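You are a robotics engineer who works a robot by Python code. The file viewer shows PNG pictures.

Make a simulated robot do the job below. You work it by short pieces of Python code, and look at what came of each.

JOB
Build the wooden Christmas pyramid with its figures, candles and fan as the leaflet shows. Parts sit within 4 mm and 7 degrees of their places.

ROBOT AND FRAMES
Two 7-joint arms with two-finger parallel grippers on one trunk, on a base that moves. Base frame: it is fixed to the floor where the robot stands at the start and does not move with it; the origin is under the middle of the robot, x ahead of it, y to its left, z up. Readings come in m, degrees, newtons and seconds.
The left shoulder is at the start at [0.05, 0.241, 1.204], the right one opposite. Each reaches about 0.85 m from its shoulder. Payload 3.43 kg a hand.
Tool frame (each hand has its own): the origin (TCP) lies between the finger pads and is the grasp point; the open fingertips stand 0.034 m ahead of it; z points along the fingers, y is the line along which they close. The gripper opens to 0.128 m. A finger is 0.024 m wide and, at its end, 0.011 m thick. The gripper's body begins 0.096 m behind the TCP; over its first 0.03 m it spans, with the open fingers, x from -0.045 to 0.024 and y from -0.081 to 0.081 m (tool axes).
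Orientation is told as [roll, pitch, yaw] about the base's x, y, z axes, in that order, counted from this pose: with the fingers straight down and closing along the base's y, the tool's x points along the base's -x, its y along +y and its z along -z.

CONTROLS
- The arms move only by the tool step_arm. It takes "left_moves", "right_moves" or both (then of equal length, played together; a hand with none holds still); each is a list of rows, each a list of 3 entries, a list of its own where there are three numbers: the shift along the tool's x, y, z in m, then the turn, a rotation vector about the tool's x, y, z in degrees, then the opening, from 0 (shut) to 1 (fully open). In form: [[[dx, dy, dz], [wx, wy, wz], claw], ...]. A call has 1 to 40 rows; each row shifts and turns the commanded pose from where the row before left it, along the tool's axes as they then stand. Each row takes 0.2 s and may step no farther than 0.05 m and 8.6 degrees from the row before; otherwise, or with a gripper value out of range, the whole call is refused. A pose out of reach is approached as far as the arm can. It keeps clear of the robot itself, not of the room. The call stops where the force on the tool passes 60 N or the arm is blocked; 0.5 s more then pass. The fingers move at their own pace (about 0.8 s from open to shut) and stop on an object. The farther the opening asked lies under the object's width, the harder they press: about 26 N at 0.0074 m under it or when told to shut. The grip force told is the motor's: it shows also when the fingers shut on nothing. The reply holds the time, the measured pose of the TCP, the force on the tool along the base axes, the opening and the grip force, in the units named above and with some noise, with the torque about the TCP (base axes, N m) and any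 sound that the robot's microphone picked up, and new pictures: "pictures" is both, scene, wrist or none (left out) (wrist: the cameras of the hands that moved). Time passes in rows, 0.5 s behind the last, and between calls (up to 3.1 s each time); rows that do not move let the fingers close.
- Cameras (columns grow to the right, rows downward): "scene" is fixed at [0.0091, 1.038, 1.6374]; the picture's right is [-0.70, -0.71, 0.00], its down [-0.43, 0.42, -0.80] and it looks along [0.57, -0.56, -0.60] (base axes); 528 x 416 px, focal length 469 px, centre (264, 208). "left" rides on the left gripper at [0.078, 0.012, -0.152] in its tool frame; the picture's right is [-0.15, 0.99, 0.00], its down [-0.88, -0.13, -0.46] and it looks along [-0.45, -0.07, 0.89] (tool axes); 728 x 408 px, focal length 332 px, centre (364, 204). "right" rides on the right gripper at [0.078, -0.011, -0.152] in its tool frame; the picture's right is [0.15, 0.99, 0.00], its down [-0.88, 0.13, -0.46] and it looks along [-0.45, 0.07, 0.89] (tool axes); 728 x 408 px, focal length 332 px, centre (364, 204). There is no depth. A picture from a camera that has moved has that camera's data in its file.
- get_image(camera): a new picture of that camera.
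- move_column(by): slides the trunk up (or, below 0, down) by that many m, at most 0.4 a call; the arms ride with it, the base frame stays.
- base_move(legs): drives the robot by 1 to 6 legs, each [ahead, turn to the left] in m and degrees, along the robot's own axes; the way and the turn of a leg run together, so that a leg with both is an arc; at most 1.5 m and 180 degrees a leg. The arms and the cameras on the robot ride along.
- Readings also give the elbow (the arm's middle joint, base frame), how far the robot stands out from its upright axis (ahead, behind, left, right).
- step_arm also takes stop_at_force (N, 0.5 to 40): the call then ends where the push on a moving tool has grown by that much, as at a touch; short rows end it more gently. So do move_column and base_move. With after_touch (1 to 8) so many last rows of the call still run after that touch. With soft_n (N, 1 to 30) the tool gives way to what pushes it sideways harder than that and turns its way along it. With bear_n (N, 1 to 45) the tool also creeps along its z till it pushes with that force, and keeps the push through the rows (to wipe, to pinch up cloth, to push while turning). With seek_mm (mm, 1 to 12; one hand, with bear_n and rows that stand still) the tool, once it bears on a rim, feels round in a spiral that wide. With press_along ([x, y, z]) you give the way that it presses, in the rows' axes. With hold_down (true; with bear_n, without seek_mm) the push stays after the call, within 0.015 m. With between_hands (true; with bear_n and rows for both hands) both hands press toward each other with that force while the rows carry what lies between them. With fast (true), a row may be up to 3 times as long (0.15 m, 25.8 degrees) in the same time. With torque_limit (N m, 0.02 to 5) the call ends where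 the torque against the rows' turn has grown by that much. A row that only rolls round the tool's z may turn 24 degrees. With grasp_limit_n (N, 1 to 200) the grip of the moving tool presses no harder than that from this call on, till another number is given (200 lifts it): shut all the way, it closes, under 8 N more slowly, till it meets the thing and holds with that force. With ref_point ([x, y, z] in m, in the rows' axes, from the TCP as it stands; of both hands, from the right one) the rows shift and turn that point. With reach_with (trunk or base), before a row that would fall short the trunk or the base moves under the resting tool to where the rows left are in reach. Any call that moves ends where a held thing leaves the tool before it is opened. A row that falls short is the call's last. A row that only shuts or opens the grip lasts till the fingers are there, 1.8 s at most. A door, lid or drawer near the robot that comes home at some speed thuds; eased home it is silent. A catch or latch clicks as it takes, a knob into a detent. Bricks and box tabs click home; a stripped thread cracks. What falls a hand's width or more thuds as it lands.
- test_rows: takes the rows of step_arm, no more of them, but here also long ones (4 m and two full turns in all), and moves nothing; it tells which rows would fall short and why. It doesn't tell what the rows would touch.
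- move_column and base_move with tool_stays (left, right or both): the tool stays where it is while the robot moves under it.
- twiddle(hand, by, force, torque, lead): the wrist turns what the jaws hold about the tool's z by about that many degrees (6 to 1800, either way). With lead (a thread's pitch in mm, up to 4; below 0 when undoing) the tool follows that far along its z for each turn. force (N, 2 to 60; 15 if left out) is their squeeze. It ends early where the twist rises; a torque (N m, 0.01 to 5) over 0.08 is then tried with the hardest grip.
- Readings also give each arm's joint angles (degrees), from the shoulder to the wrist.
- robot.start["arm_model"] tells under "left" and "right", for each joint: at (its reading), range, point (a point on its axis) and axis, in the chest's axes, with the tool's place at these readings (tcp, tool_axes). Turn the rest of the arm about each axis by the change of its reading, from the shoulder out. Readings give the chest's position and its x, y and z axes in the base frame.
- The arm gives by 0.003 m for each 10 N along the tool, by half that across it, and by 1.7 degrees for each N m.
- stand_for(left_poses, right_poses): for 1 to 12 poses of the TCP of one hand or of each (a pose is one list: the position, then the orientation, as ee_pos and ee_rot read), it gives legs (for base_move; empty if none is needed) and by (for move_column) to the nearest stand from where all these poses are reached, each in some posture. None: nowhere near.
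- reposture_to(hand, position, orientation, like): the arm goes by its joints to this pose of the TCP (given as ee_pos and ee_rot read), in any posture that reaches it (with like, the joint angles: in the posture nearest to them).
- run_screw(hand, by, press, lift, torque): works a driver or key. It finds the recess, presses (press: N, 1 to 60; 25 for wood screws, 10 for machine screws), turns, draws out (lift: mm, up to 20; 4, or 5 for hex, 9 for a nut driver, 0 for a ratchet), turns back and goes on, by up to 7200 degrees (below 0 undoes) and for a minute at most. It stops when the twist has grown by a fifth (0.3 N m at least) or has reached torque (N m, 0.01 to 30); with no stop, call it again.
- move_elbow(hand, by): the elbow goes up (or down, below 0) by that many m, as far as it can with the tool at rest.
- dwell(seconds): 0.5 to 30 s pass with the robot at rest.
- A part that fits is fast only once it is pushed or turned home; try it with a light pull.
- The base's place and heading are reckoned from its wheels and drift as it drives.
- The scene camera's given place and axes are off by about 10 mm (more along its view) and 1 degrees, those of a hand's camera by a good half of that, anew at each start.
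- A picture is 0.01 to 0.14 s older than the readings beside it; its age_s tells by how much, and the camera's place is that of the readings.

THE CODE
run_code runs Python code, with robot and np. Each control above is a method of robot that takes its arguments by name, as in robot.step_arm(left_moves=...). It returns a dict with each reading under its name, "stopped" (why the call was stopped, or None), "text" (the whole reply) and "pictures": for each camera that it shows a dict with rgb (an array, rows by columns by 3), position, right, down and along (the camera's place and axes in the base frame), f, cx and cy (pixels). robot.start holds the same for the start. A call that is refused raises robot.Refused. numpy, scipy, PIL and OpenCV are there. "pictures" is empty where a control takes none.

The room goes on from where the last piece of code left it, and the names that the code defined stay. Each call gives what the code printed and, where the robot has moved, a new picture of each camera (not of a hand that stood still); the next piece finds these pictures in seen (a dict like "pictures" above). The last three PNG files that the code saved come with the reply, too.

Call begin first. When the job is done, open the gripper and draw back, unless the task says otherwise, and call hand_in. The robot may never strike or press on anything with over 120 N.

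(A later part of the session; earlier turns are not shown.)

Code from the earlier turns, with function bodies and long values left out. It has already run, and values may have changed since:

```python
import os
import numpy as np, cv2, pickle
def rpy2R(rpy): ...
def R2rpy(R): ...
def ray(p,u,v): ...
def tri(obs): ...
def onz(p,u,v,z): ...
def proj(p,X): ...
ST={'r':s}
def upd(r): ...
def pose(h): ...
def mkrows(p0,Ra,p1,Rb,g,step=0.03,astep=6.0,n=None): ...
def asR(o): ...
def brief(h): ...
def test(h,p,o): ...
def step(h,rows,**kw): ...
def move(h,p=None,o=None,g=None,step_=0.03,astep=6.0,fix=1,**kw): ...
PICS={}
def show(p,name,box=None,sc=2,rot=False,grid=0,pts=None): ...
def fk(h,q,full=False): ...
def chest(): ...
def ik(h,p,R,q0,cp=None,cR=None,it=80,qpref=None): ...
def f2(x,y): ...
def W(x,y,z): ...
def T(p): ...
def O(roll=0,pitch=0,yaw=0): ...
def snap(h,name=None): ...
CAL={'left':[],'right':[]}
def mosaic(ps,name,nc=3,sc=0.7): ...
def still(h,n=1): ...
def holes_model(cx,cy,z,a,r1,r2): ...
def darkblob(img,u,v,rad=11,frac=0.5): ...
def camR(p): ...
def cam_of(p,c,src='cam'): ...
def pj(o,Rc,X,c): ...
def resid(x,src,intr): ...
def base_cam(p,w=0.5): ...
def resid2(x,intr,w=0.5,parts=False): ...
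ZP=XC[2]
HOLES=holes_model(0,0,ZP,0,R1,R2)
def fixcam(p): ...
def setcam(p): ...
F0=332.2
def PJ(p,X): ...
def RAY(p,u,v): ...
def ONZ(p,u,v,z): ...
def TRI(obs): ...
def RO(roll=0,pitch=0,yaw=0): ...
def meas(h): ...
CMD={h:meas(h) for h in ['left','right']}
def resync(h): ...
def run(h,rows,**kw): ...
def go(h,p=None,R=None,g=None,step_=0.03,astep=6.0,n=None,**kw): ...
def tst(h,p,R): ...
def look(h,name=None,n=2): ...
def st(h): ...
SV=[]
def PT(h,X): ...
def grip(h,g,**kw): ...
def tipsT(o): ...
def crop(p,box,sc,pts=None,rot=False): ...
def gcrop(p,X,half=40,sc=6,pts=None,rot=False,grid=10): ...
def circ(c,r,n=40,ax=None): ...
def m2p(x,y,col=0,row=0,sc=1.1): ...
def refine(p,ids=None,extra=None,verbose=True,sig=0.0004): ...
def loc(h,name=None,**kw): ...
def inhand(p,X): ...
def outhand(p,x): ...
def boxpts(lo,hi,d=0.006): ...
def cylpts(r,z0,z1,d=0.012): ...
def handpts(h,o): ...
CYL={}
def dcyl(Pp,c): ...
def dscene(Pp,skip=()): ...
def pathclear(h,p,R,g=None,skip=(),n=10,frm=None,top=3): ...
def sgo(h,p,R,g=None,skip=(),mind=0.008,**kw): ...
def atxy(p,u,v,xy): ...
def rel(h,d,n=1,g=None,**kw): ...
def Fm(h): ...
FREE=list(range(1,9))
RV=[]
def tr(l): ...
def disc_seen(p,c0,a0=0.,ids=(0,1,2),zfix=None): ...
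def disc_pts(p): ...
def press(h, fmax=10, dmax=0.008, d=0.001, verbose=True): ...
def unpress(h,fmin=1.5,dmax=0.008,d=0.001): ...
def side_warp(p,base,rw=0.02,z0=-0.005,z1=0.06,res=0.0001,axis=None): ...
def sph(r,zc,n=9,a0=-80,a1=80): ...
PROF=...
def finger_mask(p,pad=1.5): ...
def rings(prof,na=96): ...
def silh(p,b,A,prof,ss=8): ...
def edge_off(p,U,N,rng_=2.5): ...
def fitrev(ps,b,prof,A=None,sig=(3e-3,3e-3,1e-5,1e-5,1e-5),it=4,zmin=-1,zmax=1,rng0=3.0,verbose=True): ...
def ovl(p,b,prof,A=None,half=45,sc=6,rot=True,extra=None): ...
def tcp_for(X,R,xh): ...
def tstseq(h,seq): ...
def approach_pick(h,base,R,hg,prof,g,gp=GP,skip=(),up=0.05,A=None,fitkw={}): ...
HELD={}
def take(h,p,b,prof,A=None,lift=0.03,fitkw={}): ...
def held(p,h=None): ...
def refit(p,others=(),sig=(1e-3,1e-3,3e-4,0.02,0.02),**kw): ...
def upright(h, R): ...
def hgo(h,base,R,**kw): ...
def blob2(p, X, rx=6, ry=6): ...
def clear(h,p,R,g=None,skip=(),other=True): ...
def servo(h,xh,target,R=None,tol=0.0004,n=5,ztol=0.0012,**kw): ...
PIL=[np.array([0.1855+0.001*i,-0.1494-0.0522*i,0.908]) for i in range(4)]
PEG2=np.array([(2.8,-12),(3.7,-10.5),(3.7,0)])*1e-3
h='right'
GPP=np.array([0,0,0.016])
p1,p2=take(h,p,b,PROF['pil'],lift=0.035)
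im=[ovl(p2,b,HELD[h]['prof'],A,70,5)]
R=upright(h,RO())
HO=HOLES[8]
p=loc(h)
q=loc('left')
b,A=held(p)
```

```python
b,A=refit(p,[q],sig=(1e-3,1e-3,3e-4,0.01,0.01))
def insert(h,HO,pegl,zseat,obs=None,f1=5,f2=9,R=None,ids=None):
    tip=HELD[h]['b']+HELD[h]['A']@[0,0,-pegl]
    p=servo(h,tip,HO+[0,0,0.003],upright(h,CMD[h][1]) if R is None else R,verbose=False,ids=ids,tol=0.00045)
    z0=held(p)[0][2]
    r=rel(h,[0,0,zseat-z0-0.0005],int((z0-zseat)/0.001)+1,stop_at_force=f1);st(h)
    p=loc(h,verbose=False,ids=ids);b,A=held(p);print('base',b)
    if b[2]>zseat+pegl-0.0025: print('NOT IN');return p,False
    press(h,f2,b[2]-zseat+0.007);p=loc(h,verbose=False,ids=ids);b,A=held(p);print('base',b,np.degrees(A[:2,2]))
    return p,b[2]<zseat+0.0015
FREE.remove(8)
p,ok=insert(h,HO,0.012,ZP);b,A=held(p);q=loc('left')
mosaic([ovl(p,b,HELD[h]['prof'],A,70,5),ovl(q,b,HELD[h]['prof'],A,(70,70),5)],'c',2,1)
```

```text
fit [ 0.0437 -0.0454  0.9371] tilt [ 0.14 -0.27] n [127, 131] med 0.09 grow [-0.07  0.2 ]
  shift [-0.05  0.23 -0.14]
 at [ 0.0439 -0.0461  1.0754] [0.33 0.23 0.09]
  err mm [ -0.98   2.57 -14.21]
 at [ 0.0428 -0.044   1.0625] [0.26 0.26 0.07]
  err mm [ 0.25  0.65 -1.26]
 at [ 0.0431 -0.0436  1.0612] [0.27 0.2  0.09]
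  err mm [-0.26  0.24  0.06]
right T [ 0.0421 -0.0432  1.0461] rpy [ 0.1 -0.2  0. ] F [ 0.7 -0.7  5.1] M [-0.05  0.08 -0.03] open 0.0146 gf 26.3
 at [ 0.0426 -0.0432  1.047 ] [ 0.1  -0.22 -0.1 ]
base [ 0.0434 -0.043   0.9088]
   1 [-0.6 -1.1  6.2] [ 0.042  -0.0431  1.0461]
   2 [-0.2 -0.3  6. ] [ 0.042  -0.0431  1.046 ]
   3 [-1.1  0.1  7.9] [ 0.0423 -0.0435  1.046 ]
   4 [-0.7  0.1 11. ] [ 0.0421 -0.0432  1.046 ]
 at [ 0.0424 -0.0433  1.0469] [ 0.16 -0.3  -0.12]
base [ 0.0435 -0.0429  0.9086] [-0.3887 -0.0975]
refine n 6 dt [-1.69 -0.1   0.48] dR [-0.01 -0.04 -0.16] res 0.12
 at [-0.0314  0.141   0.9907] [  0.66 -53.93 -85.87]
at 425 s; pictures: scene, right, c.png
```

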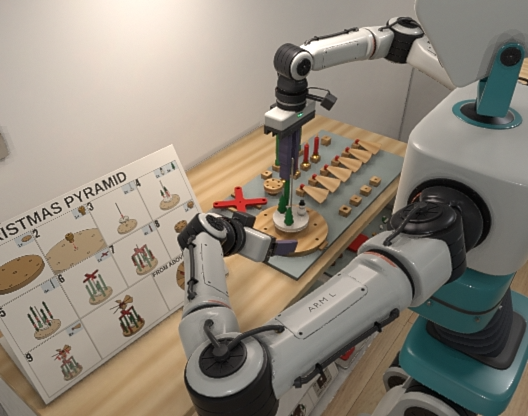

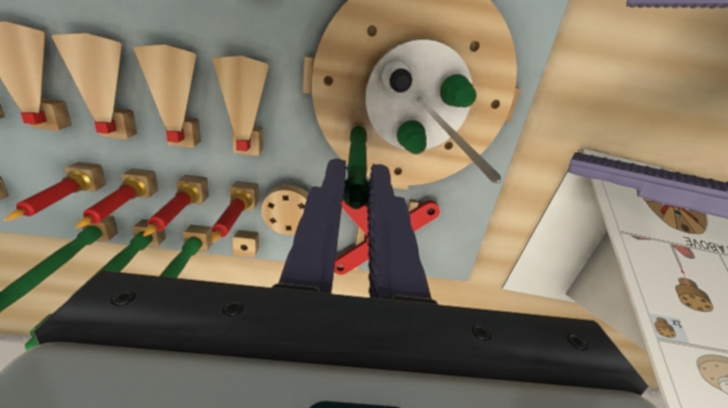

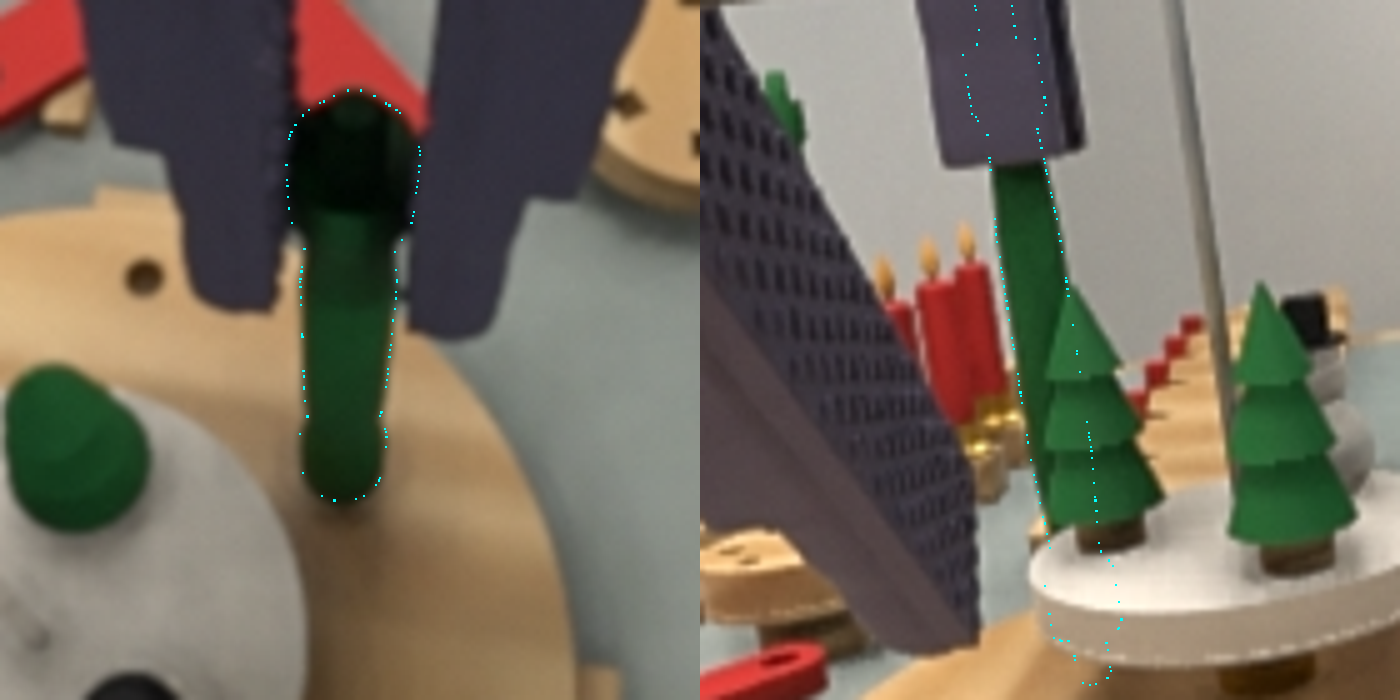

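```python
PLACED={}
def release_up(h,name,HO,r,top,g=0.25,up=0.07):
    unpress(h);grip(h,0.16);grip(h,g);R=CMD[h][1];rel(h,[0,0,up],int(up/0.01));CYL[name]=(HO[0],HO[1],r,0.9,top)
    p=loc(h,verbose=False);PLACED[name]=p;return p
def fetch_pillar(i,HO,obs=True):
    h='right';R=RO()
    sgo(h,[CMD[h][0][0],CMD[h][0][1],1.15],R,g=0.27)
    sgo(h,[PIL[i][0]-0.003,PIL[i][1],1.14],R)
    p,b=approach_pick(h,PIL[i],R,0.123,PROF['pil'],0.27,gp=GPP,skip=['pil%d'%i],up=0.055)
    im=[ovl(p,b,PROF['pil'],half=70,sc=4)]
    p1,p2=take(h,p,b,PROF['pil'],lift=0.035);del CYL['pil%d'%i]
    assert 0.013<ST['r'][h+'_opening']<0.016
    HELD[h]['prof']=np.r_[PEG2,PROF['pil']]
    b,A=refit(p2,sig=(2e-3,2e-3,3e-4,0.015,0.015))
    im.append(ovl(p2,b,HELD[h]['prof'],A,70,4))
    hgo(h,[b[0]-0.003,b[1],1.015],upright(h,RO()),step_=0.02)
    return im
def over(h,way,HO,z,im,name,half=70,sc=4):
    R=upright(h,CMD[h][1])
    for w in way: hgo(h,w,R,step_=0.02)
    hgo(h,[HO[0],HO[1],z],R,step_=0.012)
    p=loc(h);q=loc('left' if h=='right' else 'right');b,A=held(p)
    mosaic(im+[ovl(p,b,HELD[h]['prof'],A,half,sc,extra=circ(HO,0.004,10)),ovl(q,b,HELD[h]['prof'],A,half,sc,extra=circ(HO,0.004,6))],name,2,1)
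    return p,q
p=release_up(h,'P8',HO,0.009,1.05)
HO=HOLES[6];print(HO)
im=fetch_pillar(1,HO)
p,q=over(h,[[0.03,-0.14,1.015],[HO[0]-0.003,HO[1]-0.004,1.012]],HO,0.938,im,'a')
```

```text
unpressed [-0.2 -0.2 -0.1]
 at [ 0.0433 -0.0422  1.1179] [ 0.08 -0.31 -0.1 ]
[-0.0427 -0.0427  0.908 ]
 at [ 0.1875 -0.2019  1.1006] [0.02 0.24 0.09]
fit [ 0.1853 -0.2032  0.908 ] tilt [-0.  0.] n [126] med 0.12 grow [0.]
 at [ 0.1856 -0.204   1.0507] [0.03 0.27 0.12]
fit [ 0.1856 -0.2031  0.908 ] tilt [0. 0.] n [164] med 0.12 grow [0.05]
  err in hand [-0.03  0.96  3.7 ]
 at [ 0.1856 -0.204   1.0463] [0.09 0.29 0.14]
fit [ 0.1856 -0.2032  0.908 ] tilt [0. 0.] n [158] med 0.12 grow [0.03]
  err in hand [-0.08  0.73 -0.68]
 at [ 0.1846 -0.2009  1.0472] [0.2  0.32 0.18]
fit [ 0.1848 -0.2015  0.908 ] tilt [ 0. -0.] n [174] med 0.12 grow [0.11]
  err in hand [-0.28 -0.68  0.23]
 at [ 0.1855 -0.2039  1.0468] [0.02 0.26 0.14]
fit [ 0.1858 -0.2032  0.908 ] tilt [0. 0.] n [160] med 0.13 grow [0.08]
  err in hand [-0.32  0.74 -0.21]
right T [ 0.1851 -0.2027  1.0468] rpy [0.2 0.3 0.1] F [-0.4  0.5  0.2] M [0.   0.03 0.  ] open 0.0146 gf 25.9
right T [ 0.1847 -0.2034  1.082 ] rpy [0.3 0.4 0.1] F [ 0.4 -0.2 -0.9] M [ 0.02 -0.01  0.01] open 0.0147 gf 25.9
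 at [ 0.1855 -0.2033  1.0818] [0.1  0.24 0.12]
fit [ 0.1855 -0.2029  0.9429] tilt [ 0.13 -0.04] n [139] med 0.11 grow [-0.05]
  shift [-0.37 -0.57 -0.11]
refine n 4 dt [ 0.08 -0.39  0.19] dR [-0.01 -0.01 -0.12] res 0.07
 at [-0.0445 -0.0411  1.0766] [ 0.03  0.19 -0.05]
refine n 6 dt [-0.26 -0.63  0.56] dR [-0.09 -0.03 -0.26] res 0.23
 at [-0.0308  0.1412  0.9906] [  0.58 -53.88 -85.85]
at 455 s; pictures: scene, right, a.png
```

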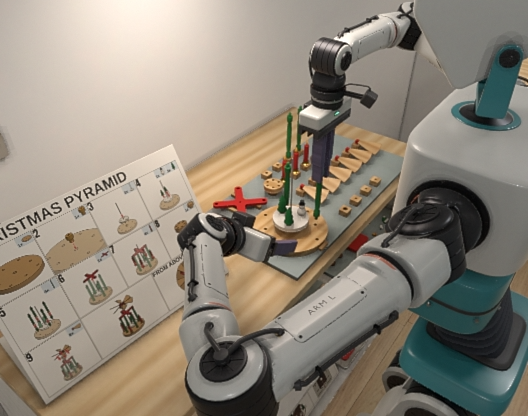

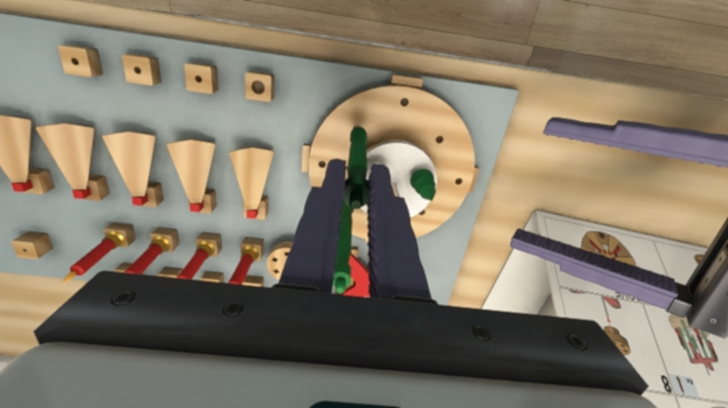

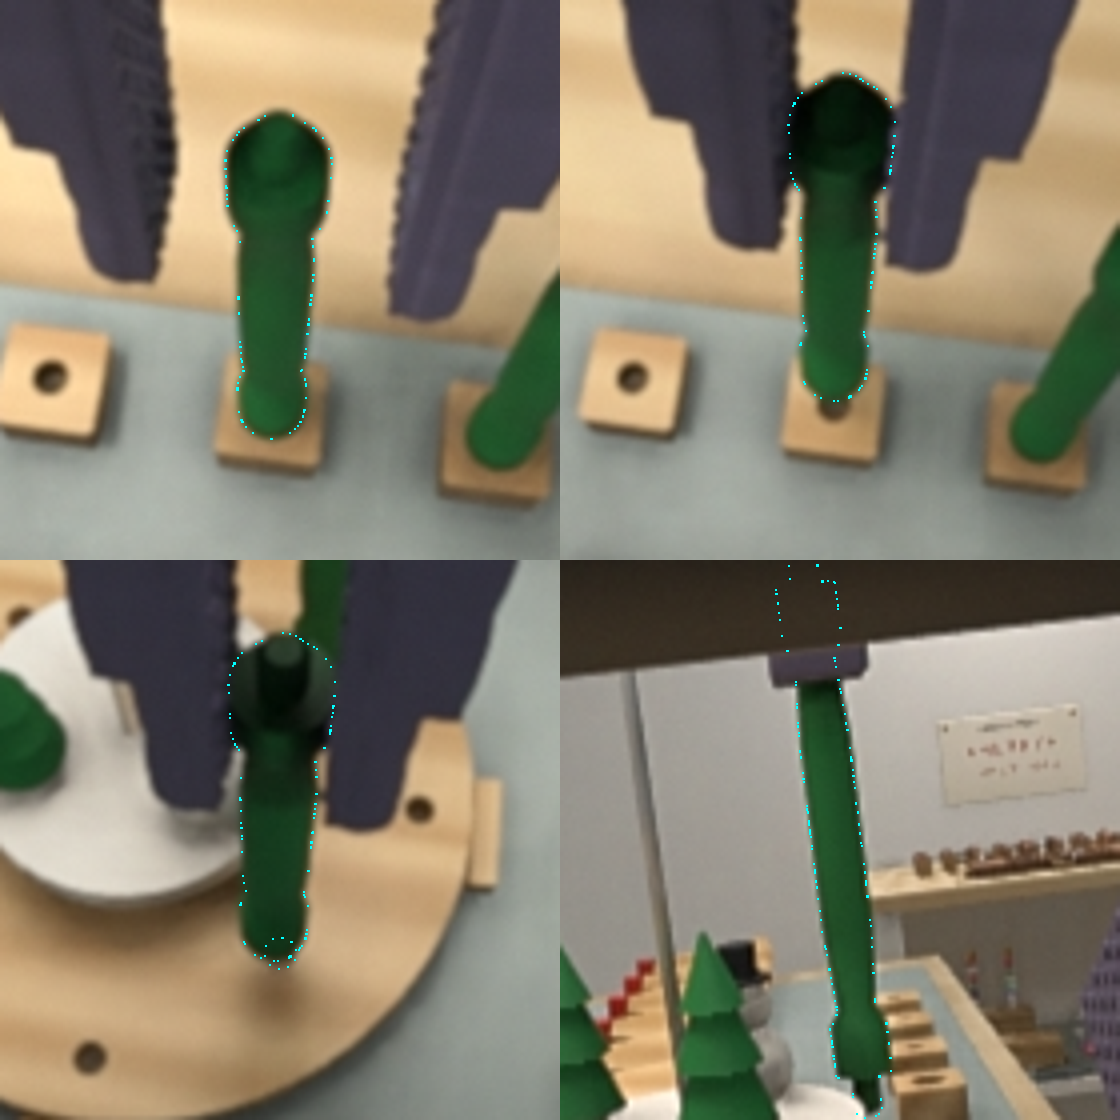

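```python
b,A=refit(p,[q],sig=(1e-3,1e-3,3e-4,0.01,0.01));FREE.remove(6)
p,ok=insert(h,HO,0.012,ZP);b,A=held(p);q=loc('left')
mosaic([gcrop(q,HO+[0,0,0.01],40,8,PJ(q,circ(HO,0.0077,16)),rot=True)],'b',1,1)
if ok:
    p=release_up(h,'P6',HO,0.009,1.05)
    HO=HOLES[2];print(HO)
    im=fetch_pillar(2,HO)
    p,q=over(h,[[0.10,-0.10,1.015],[0.10,0.04,1.012],[HO[0]+0.004,HO[1]+0.003,1.012]],HO,0.938,im,'a')
```

```text
fit [-0.0447 -0.0409  0.9386] tilt [-0.01  0.04] n [129, 174] med 0.13 grow [-0.11  0.15]
  shift [-0.22 -0.03  0.89]
 at [-0.0445 -0.0411  1.0767] [ 0.03  0.18 -0.04]
  err mm [  1.95  -1.73 -15.71]
 at [-0.0416 -0.0432  1.0604] [0.1  0.24 0.02]
  err mm [-0.81  0.21  0.57]
 at [-0.0421 -0.0438  1.061 ] [0.13 0.25 0.03]
  err mm [-0.2   0.72 -0.02]
 at [-0.043  -0.0429  1.062 ] [0.02 0.26 0.03]
  err mm [ 0.71  0.07 -1.05]
 at [-0.0422 -0.0423  1.0602] [ 0.07  0.26 -0.  ]
  err mm [-0.16 -0.63  0.77]
STOPPED: stopped in row 15 (right hand): the force on the tool changed by as much as was asked; the commanded pose now lies on the row's line, as far along as the tool got
right T [-0.0419 -0.0432  1.0463] rpy [-0.   0.3  0. ] F [-0.4 -0.7  1.1] M [-0.02 -0.01 -0.02] open 0.0147 gf 26.2
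 at [-0.042  -0.0426  1.0467] [0.09 0.24 0.01]
base [-0.0423 -0.0423  0.9087]
   1 [0.2 0.8 3.6] [-0.0418 -0.0432  1.0462]
   2 [-1.  -0.4  4.7] [-0.0419 -0.0431  1.0462]
   3 [ 0.5 -0.4  6.9] [-0.0419 -0.043   1.0462]
   4 [ 0.2 -0.5  8.9] [-0.042  -0.043   1.0462]
   5 [ 0.  -0.6 11. ] [-0.042  -0.0429  1.0462]
 at [-0.0422 -0.0423  1.0466] [ 0.05  0.16 -0.03]
base [-0.0423 -0.0421  0.9086] [-0.0444  0.0238]
refine n 5 dt [-0.26 -0.89  0.37] dR [-0.04 -0.05 -0.09] res 0.08
 at [-0.0314  0.1409  0.9907] [  0.65 -53.88 -85.83]
  unpressed [ 0.8 -1.4  0.7]
 at [-0.0422 -0.0429  1.1171] [0.05 0.23 0.  ]
[0.0427 0.0427 0.908 ]
 at [ 0.1874 -0.2558  1.1042] [-0.25 -0.29  0.01]
fit [ 0.1854 -0.2553  0.908 ] tilt [-0.  0.] n [122] med 0.12 grow [-0.01]
 at [ 0.1859 -0.253   1.0487] [ 0.04  0.06 -0.03]
fit [ 0.1851 -0.2548  0.908 ] tilt [0. 0.] n [170] med 0.14 grow [0.06]
  err in hand [ 0.78 -1.85  1.74]
 at [ 0.1854 -0.2533  1.0479] [-0.04  0.08  0.03]
fit [ 0.1854 -0.2545  0.908 ] tilt [0. 0.] n [163] med 0.17 grow [0.07]
  err in hand [-0.07 -1.27  0.91]
 at [ 0.185  -0.2553  1.0475] [ 0.1   0.08 -0.01]
fit [ 0.1851 -0.2551  0.908 ] tilt [0. 0.] n [165] med 0.12 grow [0.]
  err in hand [-0.14  0.22  0.54]
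right T [ 0.1847 -0.2545  1.0484] rpy [0.2 0.1 0. ] F [ 0.3 -0.6  0.6] M [-0.04 -0.    0.04] open 0.0149 gf 26.0
right T [ 0.1832 -0.2543  1.0831] rpy [0.2 0.2 0. ] F [-0.6  0.3 -0.2] M [-0.01  0.01 -0.02] open 0.0149 gf 26.1
 at [ 0.1851 -0.2553  1.0824] [ 0.08  0.05 -0.02]
fit [ 0.1851 -0.2551  0.9428] tilt [0.04 0.02] n [137] med 0.1 grow [-0.09]
  shift [-0.14  0.01 -0.14]
refine n 4 dt [ 0.45 -0.2   0.23] dR [-0.02 -0.03 -0.15] res 0.07
 at [0.0413 0.0421 1.0795] [ 0.42 -0.2  -0.1 ]
refine n 5 dt [-0.16 -0.57  0.51] dR [-0.07 -0.05 -0.06] res 0.27
 at [-0.0308  0.1413  0.9906] [  0.56 -53.91 -85.77]
at 502 s; pictures: scene, right, b.png, a.png
```

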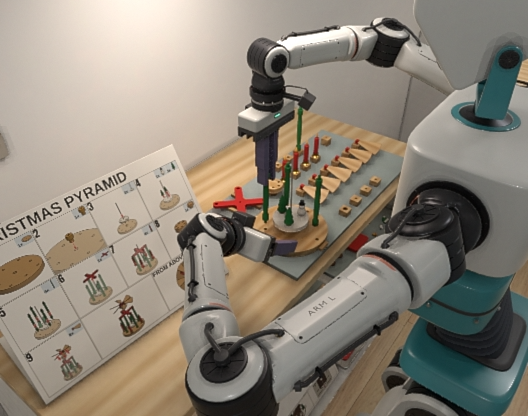

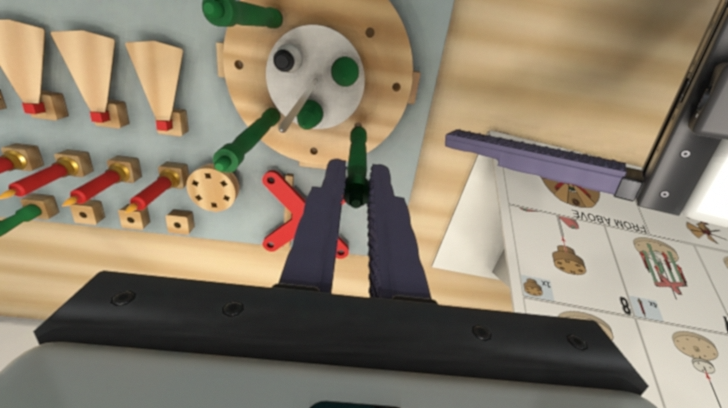

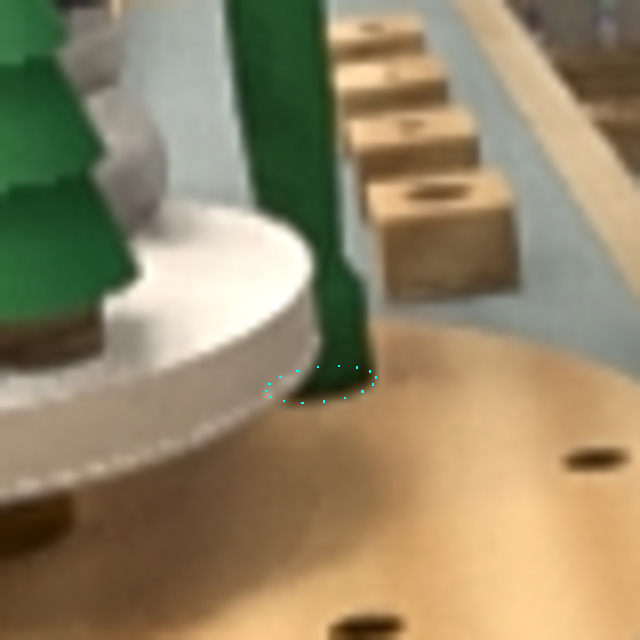

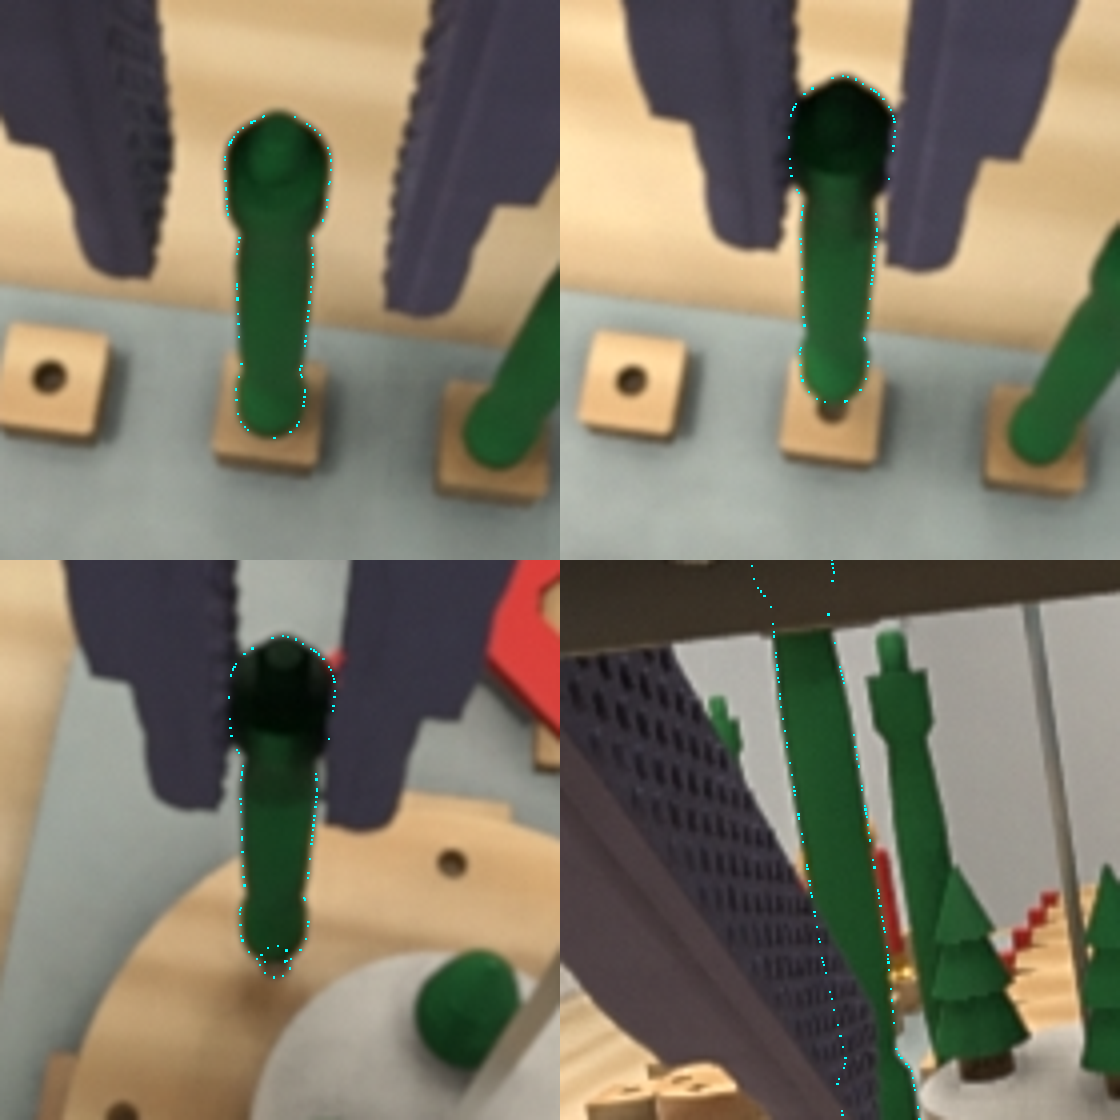

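```python
b,A=refit(p,[q],sig=(1e-3,1e-3,3e-4,0.01,0.01));FREE.remove(2)
p,ok=insert(h,HO,0.012,ZP);b,A=held(p);q=loc('left')
mosaic([gcrop(q,HO+[0,0,0.01],40,8,PJ(q,circ(HO,0.0077,16)),rot=True)],'b',1,1)
if ok:
    p=release_up(h,'P2',HO,0.009,1.05)
    HO=HOLES[4];print(HO)
    im=fetch_pillar(3,HO)
    p,q=over(h,[[0.0,-0.2,1.015],[-0.095,-0.09,0.99],[-0.095,0.03,0.99],[HO[0]-0.004,HO[1]+0.003,0.99]],HO,0.938,im,'a')
```

```text
fit [0.0421 0.0433 0.9396] tilt [-0.2  -0.39] n [142, 166] med 0.13 grow [-0.07  0.23]
  shift [ 0.22  0.12 -0.22]
 at [0.0412 0.0421 1.0794] [ 0.42 -0.2  -0.09]
  err mm [  0.54  -0.69 -16.56]
 at [0.0415 0.0418 1.0628] [ 0.43 -0.12 -0.07]
  err mm [ 0.41 -0.4   0.06]
 at [0.0417 0.0417 1.0636] [ 0.45 -0.14 -0.09]
  err mm [ 0.24 -0.36 -0.74]
right T [0.0426 0.0429 1.0488] rpy [ 0.5 -0.2  0. ] F [0.6 0.4 1.6] M [-0.04 -0.01 -0.01] open 0.0149 gf 26.1
 at [0.0422 0.0418 1.0486] [ 0.41 -0.14 -0.09]
base [0.0429 0.043  0.9088]
   1 [-0.8 -0.8  4.3] [0.0429 0.0433 1.0488]
   2 [0.6 0.  4.4] [0.0426 0.0432 1.0488]
   3 [ 0.5 -0.1  5.8] [0.0425 0.0432 1.0488]
   4 [ 0.6 -0.7 10.3] [0.0423 0.0431 1.0487]
 at [0.0422 0.0422 1.0486] [ 0.34 -0.16 -0.11]
base [0.043  0.0431 0.9087] [-0.1642 -0.3096]
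refine n 4 dt [-1.2  -0.23  0.68] dR [-0.07 -0.04 -0.08] res 0.13
 at [-0.0314  0.1405  0.9906] [  0.64 -53.91 -85.81]
  unpressed [ 0.7 -1.2 -0.9]
 at [0.0426 0.0425 1.1204] [ 0.36 -0.11 -0.08]
[-0.0427  0.0427  0.908 ]
 at [ 0.1904 -0.306   1.1003] [-0.36  0.13 -0.01]
fit [ 0.1854 -0.3066  0.908 ] tilt [0. 0.] n [125] med 0.19 grow [0.06]
 at [ 0.1847 -0.3069  1.0512] [ 0.23 -0.2   0.02]
fit [ 0.1857 -0.3068  0.908 ] tilt [ 0. -0.] n [155] med 0.15 grow [0.05]
  err in hand [-0.92 -0.03  4.19]
 at [ 0.1842 -0.3061  1.0468] [ 0.16 -0.15  0.09]
fit [ 0.185  -0.3064  0.908 ] tilt [0. 0.] n [160] med 0.13 grow [0.05]
  err in hand [-0.7  -0.37 -0.25]
right T [ 0.1844 -0.3057  1.0473] rpy [ 0.1 -0.2  0. ] F [-0.  -0.2 -0.3] M [ 0.01 -0.    0.01] open 0.0147 gf 26.0
right T [ 0.1842 -0.3073  1.0833] rpy [ 0.1 -0.2  0. ] F [-0.9  0.4 -1.1] M [-0.01  0.01  0.  ] open 0.0147 gf 26.3
 at [ 0.1848 -0.3074  1.0827] [ 0.07 -0.3   0.02]
fit [ 0.1856 -0.3073  0.9438] tilt [0.04 0.1 ] n [147] med 0.08 grow [-0.04]
  shift [-0.36  0.6  -0.13]
refine n 1 dt [-0.51 -0.29 -0.03] dR [-0.02  0.03 -0.  ] res 0.03
 at [-0.0454  0.042   1.0767] [ 0.16 -0.4   0.02]
refine n 4 dt [-1.17 -0.5   1.21] dR [-0.07 -0.06 -0.08] res 0.32
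 at [-0.0308  0.1407  0.9902] [  0.53 -53.96 -85.76]
at 546 s; pictures: scene, right, b.png, a.png
```

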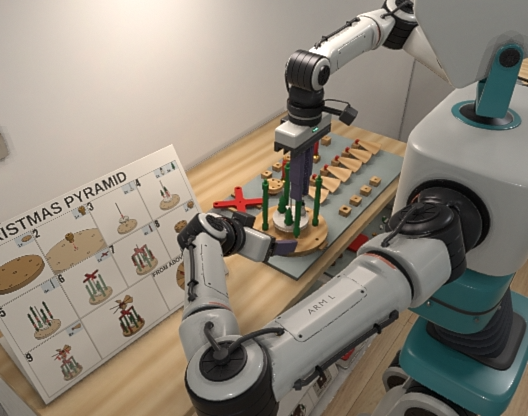

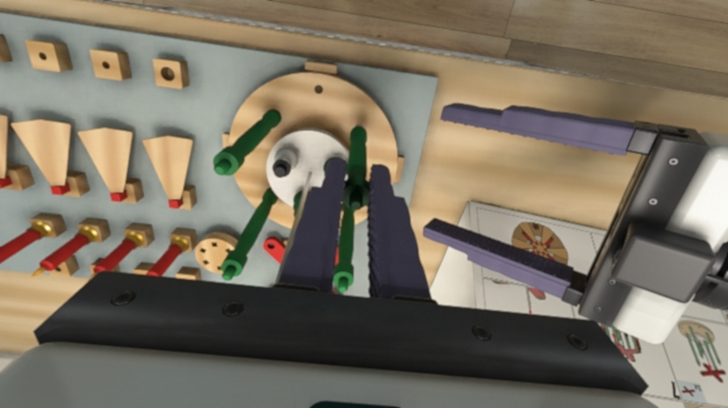

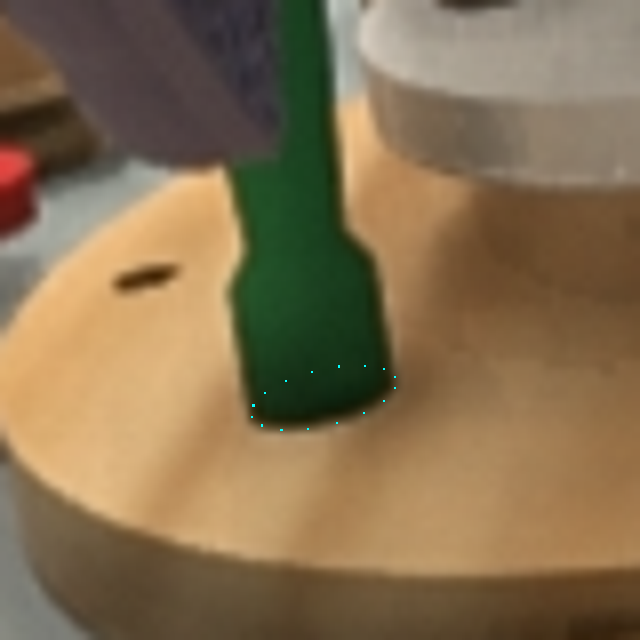

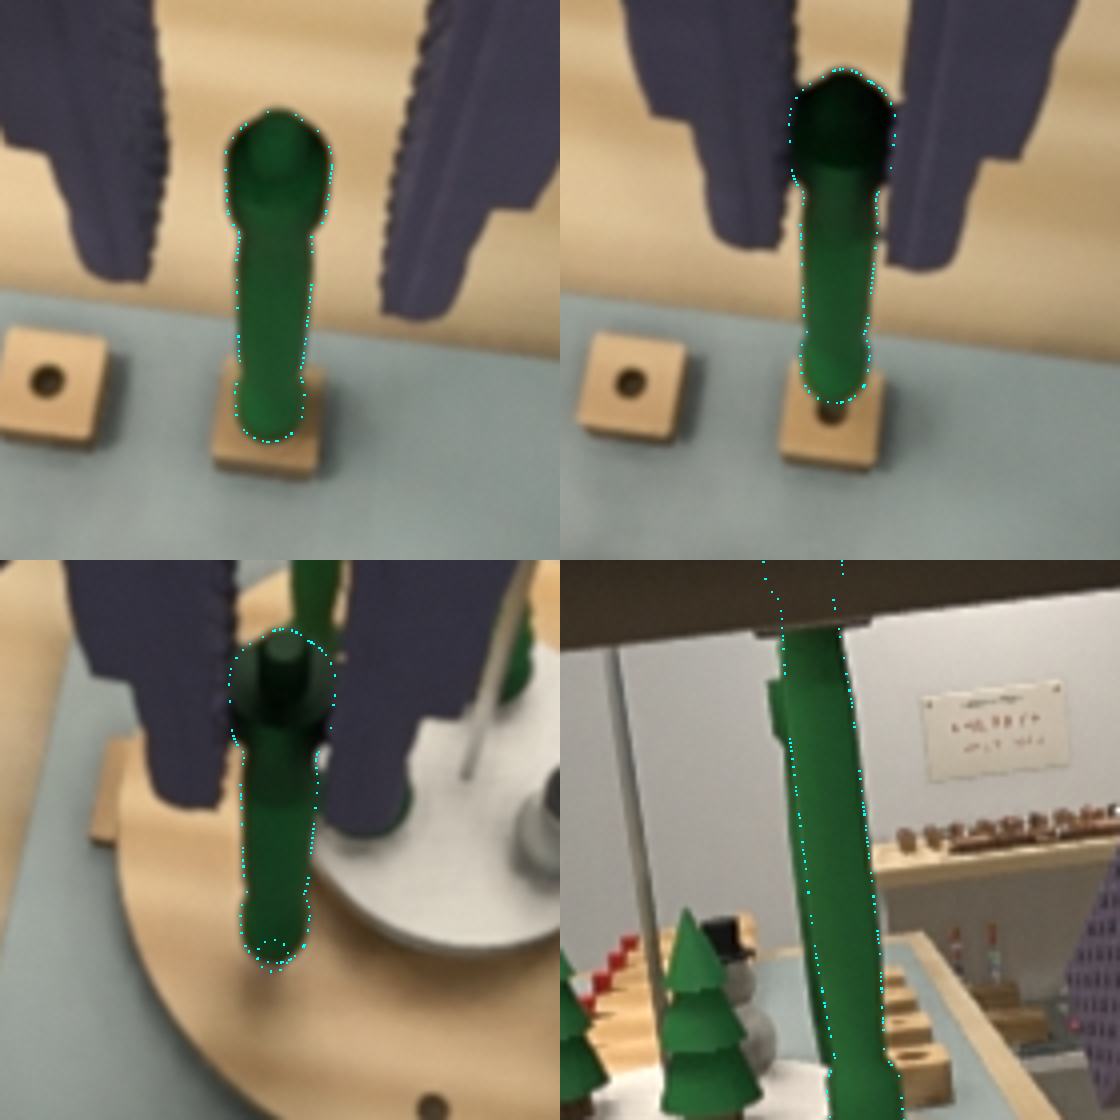

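```python
FREE.remove(4)
p,ok=insert(h,HO,0.012,ZP);b,A=held(p);q=loc('left')
mosaic([gcrop(q,HO+[0,0,0.01],40,8,PJ(q,circ(HO,0.0077,16)),rot=True)],'b',1,1)
if ok:
    p=release_up(h,'P4',HO,0.009,1.05,up=0.10)
    sgo(h,[0.05,0,1.16],[0,0,0],g=0.9);pa=loc(h)
    sgo(h,[0.13,0.0,1.06],[0,-8,0],skip=[]) if False else None
    show(pa,'a',box=(240,10,500,270),sc=4,rot=True)
```

```text
at [-0.0455  0.0421  1.0767] [ 0.15 -0.4   0.03]
  err mm [  1.83   0.35 -14.87]
 at [-0.0436  0.0417  1.0636] [ 0.14 -0.44  0.05]
  err mm [-0.14  0.73 -1.74]
 at [-0.044   0.0425  1.0618] [ 0.16 -0.36  0.09]
  err mm [ 0.4  -0.12  0.09]
right T [-0.0448  0.0428  1.0474] rpy [ 0.2 -0.5  0. ] F [-0.3 -0.6  2.8] M [-0.07 -0.04  0.  ] open 0.0147 gf 26.2
 at [-0.0443  0.0427  1.0472] [ 0.08 -0.47  0.08]
base [-0.0431  0.0428  0.9084]
   1 [0.2 0.2 4.7] [-0.0447  0.0428  1.0474]
   2 [0.1 0.5 7.4] [-0.0447  0.0428  1.0473]
   3 [0.3 0.3 8.7] [-0.0444  0.0424  1.0473]
   4 [ 0.5 -0.7 12.6] [-0.0445  0.0426  1.0473]
 at [-0.044   0.0426  1.0473] [ 0.17 -0.42  0.03]
base [-0.043   0.0429  0.9084] [-0.0796 -0.0035]
refine n 3 dt [-0.87 -0.64  0.44] dR [-0.04 -0.04 -0.11] res 0.1
 at [-0.0315  0.1405  0.9908] [  0.62 -53.87 -85.79]
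  unpressed [-0.1  0.7 -1.1]
 at [-0.043   0.0419  1.1489] [ 0.2  -0.42  0.04]
refine n 3 dt [ 0.12 -0.59  0.56] dR [-0.05 -0.01 -0.05] res 0.12
 at [0.0499 0.0005 1.1588] [-0.42  0.09 -0.3 ]
at 567 s; pictures: scene, right, b.png, a.png
```

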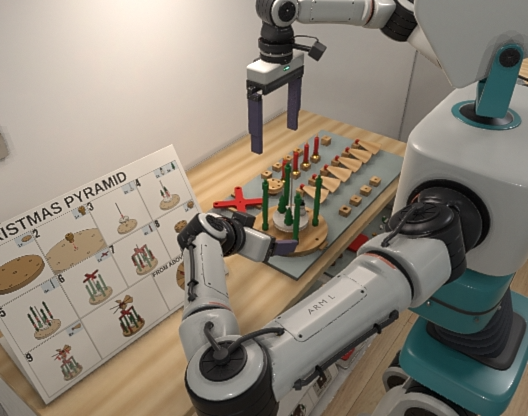

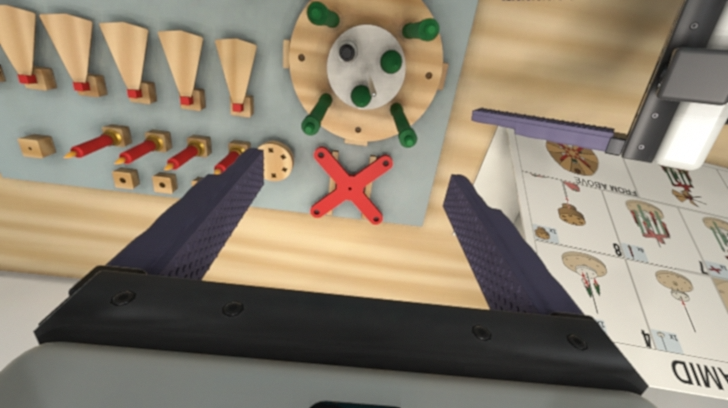

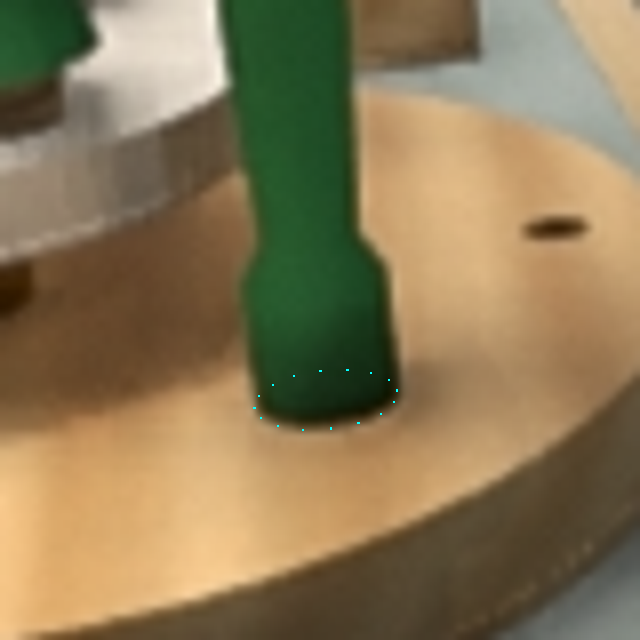

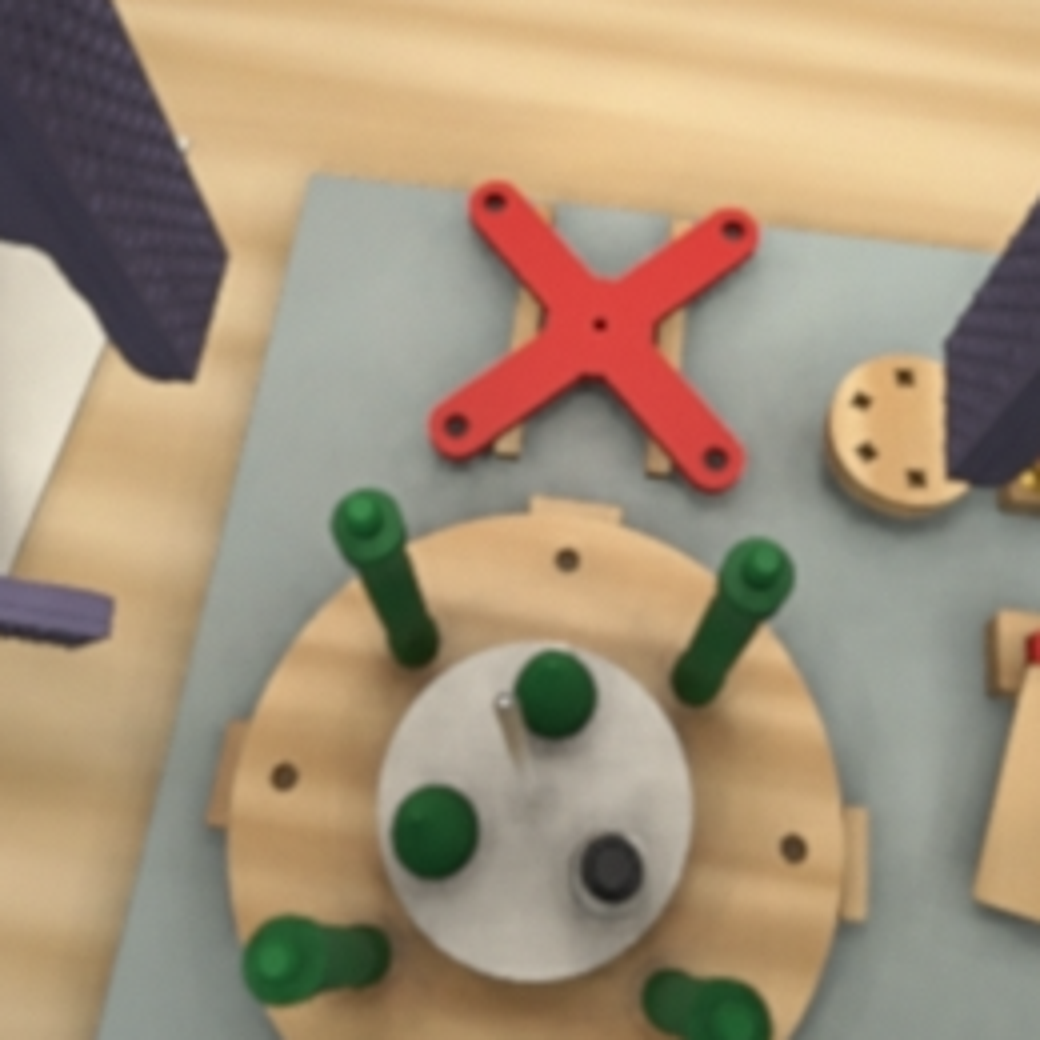

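```python
def visible(p,X,m=6):
    if 'open' not in p: p['open']=0.1278
    if 'fm' not in p: p['fm']=finger_mask(p)
    u,v=PJ(p,X);d=(np.asarray(X)-p['o'])@p['Rc'][:,2]
    if d<0 or not(m+8<u<728-m-8 and m+8<v<408-m-8): return False
    return not p['fm'][int(v)-m:int(v)+m+1,int(u)-m:int(u)+m+1].any()
def tri_blob(ps,X,r=0.004,it=3,verbose=True):
    X=np.array(X,float)
    for k in range(it):
        obs=[]
        for p in ps:
            if not visible(p,X,4): continue
            rp=int(np.ceil(r*F0/np.linalg.norm(X-p['o'])*1.3+(3 if k==0 else 1)));obs.append((p,*blob2(p,X,rp,rp)))
        Xn,e=TRI(obs)
        while e.max()>0.5 and len(obs)>3:
            obs.pop(int(e.argmax()));Xn,e=TRI(obs)
        X=Xn
    if verbose: print(X,len(obs),e.max().round(2))
    return X
ALLC=CAL['left']+CAL['right']
cx=ONZ(pa,*blob2(pa,ONZ(pa,350,188.5,0.91),4,4),0.91);print(cx)
CX=tri_blob(ALLC,cx,0.0025)
CXH=np.array([tri_blob(ALLC,CX+[0.0425*a,0.0425*b_,0],0.0042) for a,b_ in [(1,1),(-1,1),(-1,-1),(1,-1)]])
print(np.linalg.norm(CXH-CX,axis=1),np.degrees(np.arctan2(*(CXH-CX)[:,1::-1].T)))
mosaic([gcrop(x,CX,(90,60),5,PJ(x,np.r_[[CX],CXH,CXH-[0,0,0.008]]),rot=True) for x in (PICS.get('x',q),CAL['left'][4],SV[2],RV[0])],'a',2,1)
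```

```text
[ 0.1555 -0.001   0.91  ]
[ 0.1562 -0.0004  0.9097] 11 0.36
[0.1996 0.0426 0.9094] 3 0.32
[0.1137 0.0423 0.9101] 14 0.47
[ 0.1136 -0.043   0.9101] 15 0.39
[ 0.2012 -0.0438  0.9062] 3 1.37
[0.0611 0.0602 0.0603 0.0626] [  44.7014  134.8771 -134.9301  -44.0497]
at 567 s; pictures: a.png
```

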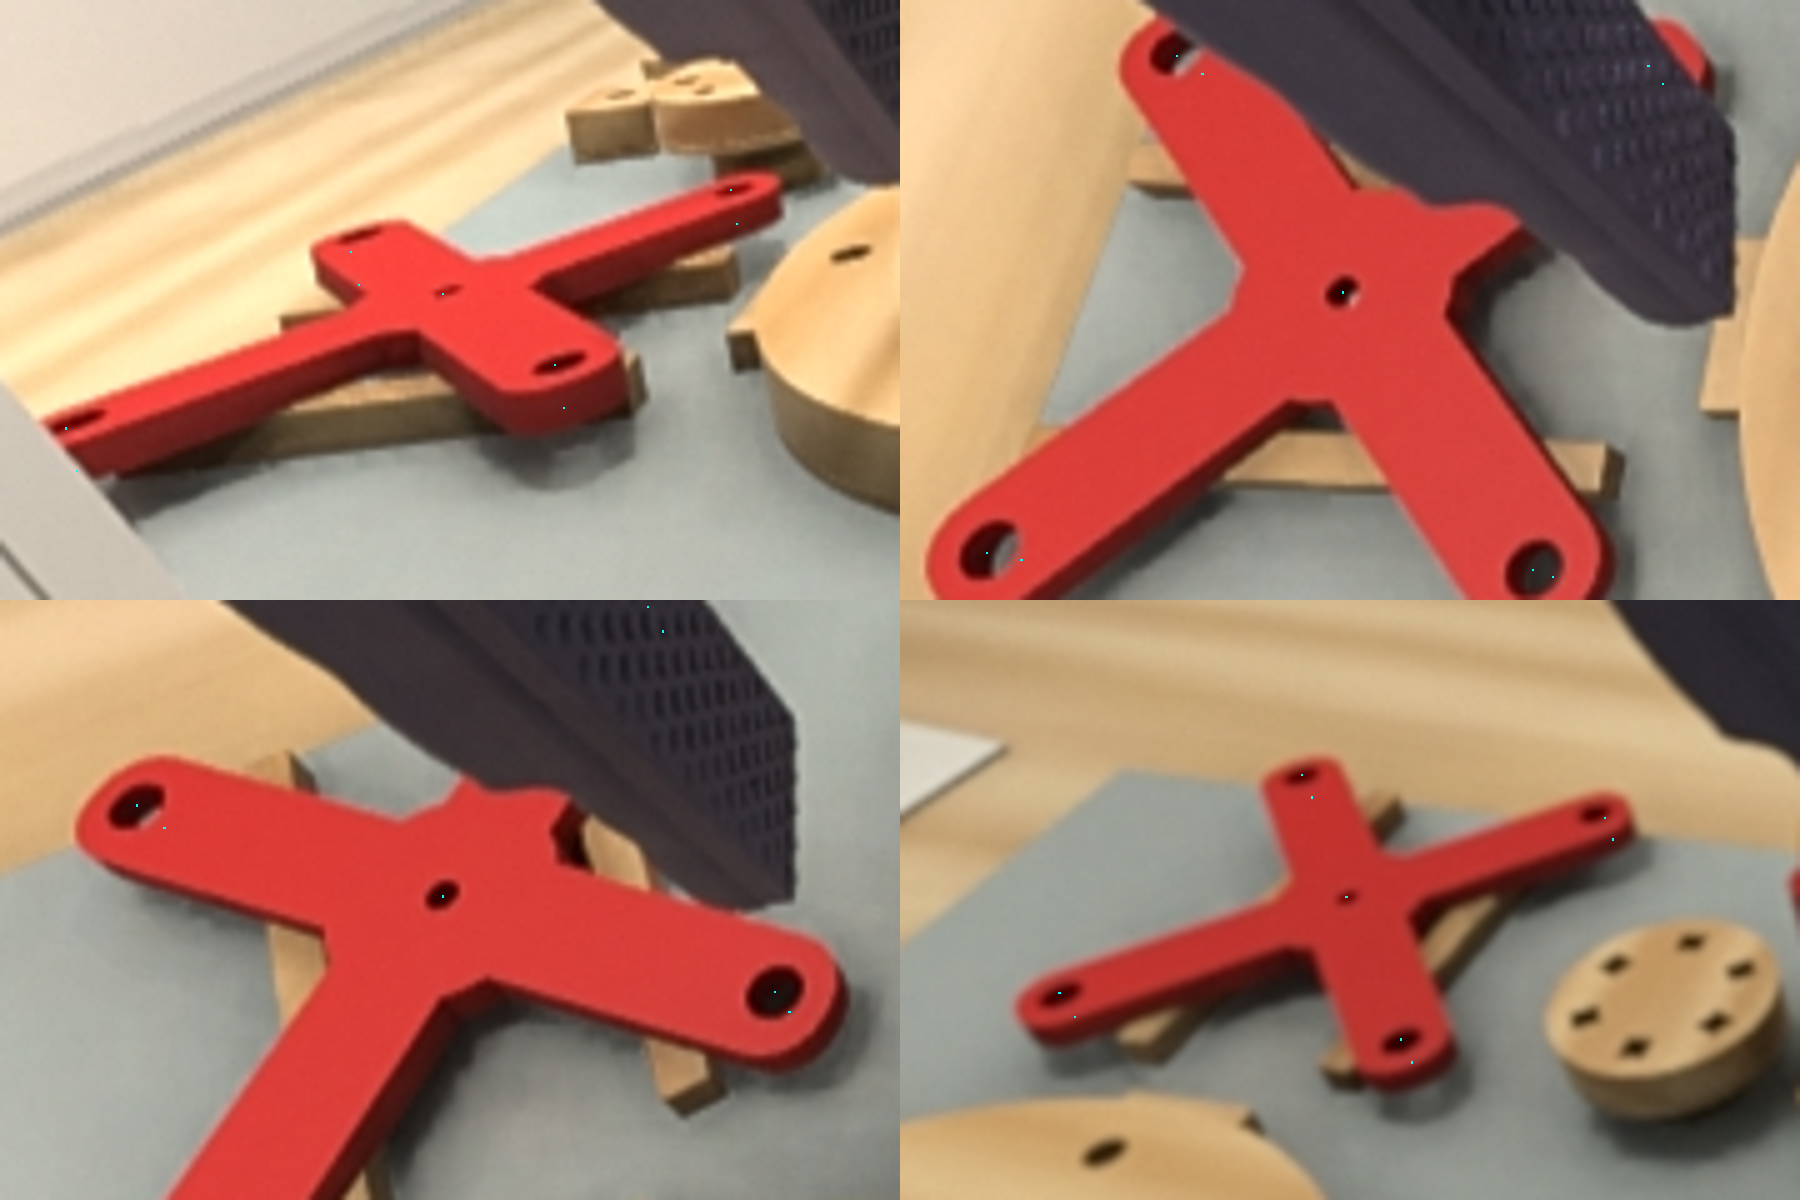

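```python
CX=np.array([0.1562,-0.0004,0.910])
VW=[]
sgo('left',[-0.025,0.16,1.07],[0,-55,-85],g=0.9);q=loc('left');VW.append(q)
for v in [(0.0,0.0,1.17,0,0,0),(-0.02,-0.11,1.11,0,-35,75),(0.02,-0.03,1.17,0,-10,90)]:
    sgo('right',v[:3],v[3:]);VW.append(loc('right'))
PROF['shaft']=np.array([(1.9,0),(1.9,160.5),(0.7,163)])*1e-3
mosaic([gcrop(x,[0,0,1.03],(110,100),3.5,PJ(x,np.r_[[[0,0,1.101]],HOLES[[2,4,6,8]]+[0,0,0.141]]),grid=20) for x in VW],'a',2,1)
```

```text
refine n 3 dt [-1.35 -0.31  1.69] dR [-0.06 -0.03 -0.1 ] res 0.11
 at [-0.0227  0.1612  1.071 ] [ -0.29 -54.91 -84.97]
refine n 4 dt [-0.1  -0.28  0.28] dR [-0.04  0.01 -0.07] res 0.14
 at [ 0.0001 -0.0011  1.1706] [0.14 0.03 0.02]
refine n 2 dt [-0.06 -0.46 -0.  ] dR [-0.01  0.03 -0.02] res 0.1
 at [-0.0209 -0.1089  1.1097] [ -0.32 -34.93  75.04]
refine n 2 dt [-0.54 -0.26  0.08] dR [-0.03  0.06 -0.03] res 0.13
 at [ 0.0206 -0.0289  1.1681] [  0.11 -10.08  90.26]
at 575 s; pictures: scene, right, left, a.png
```

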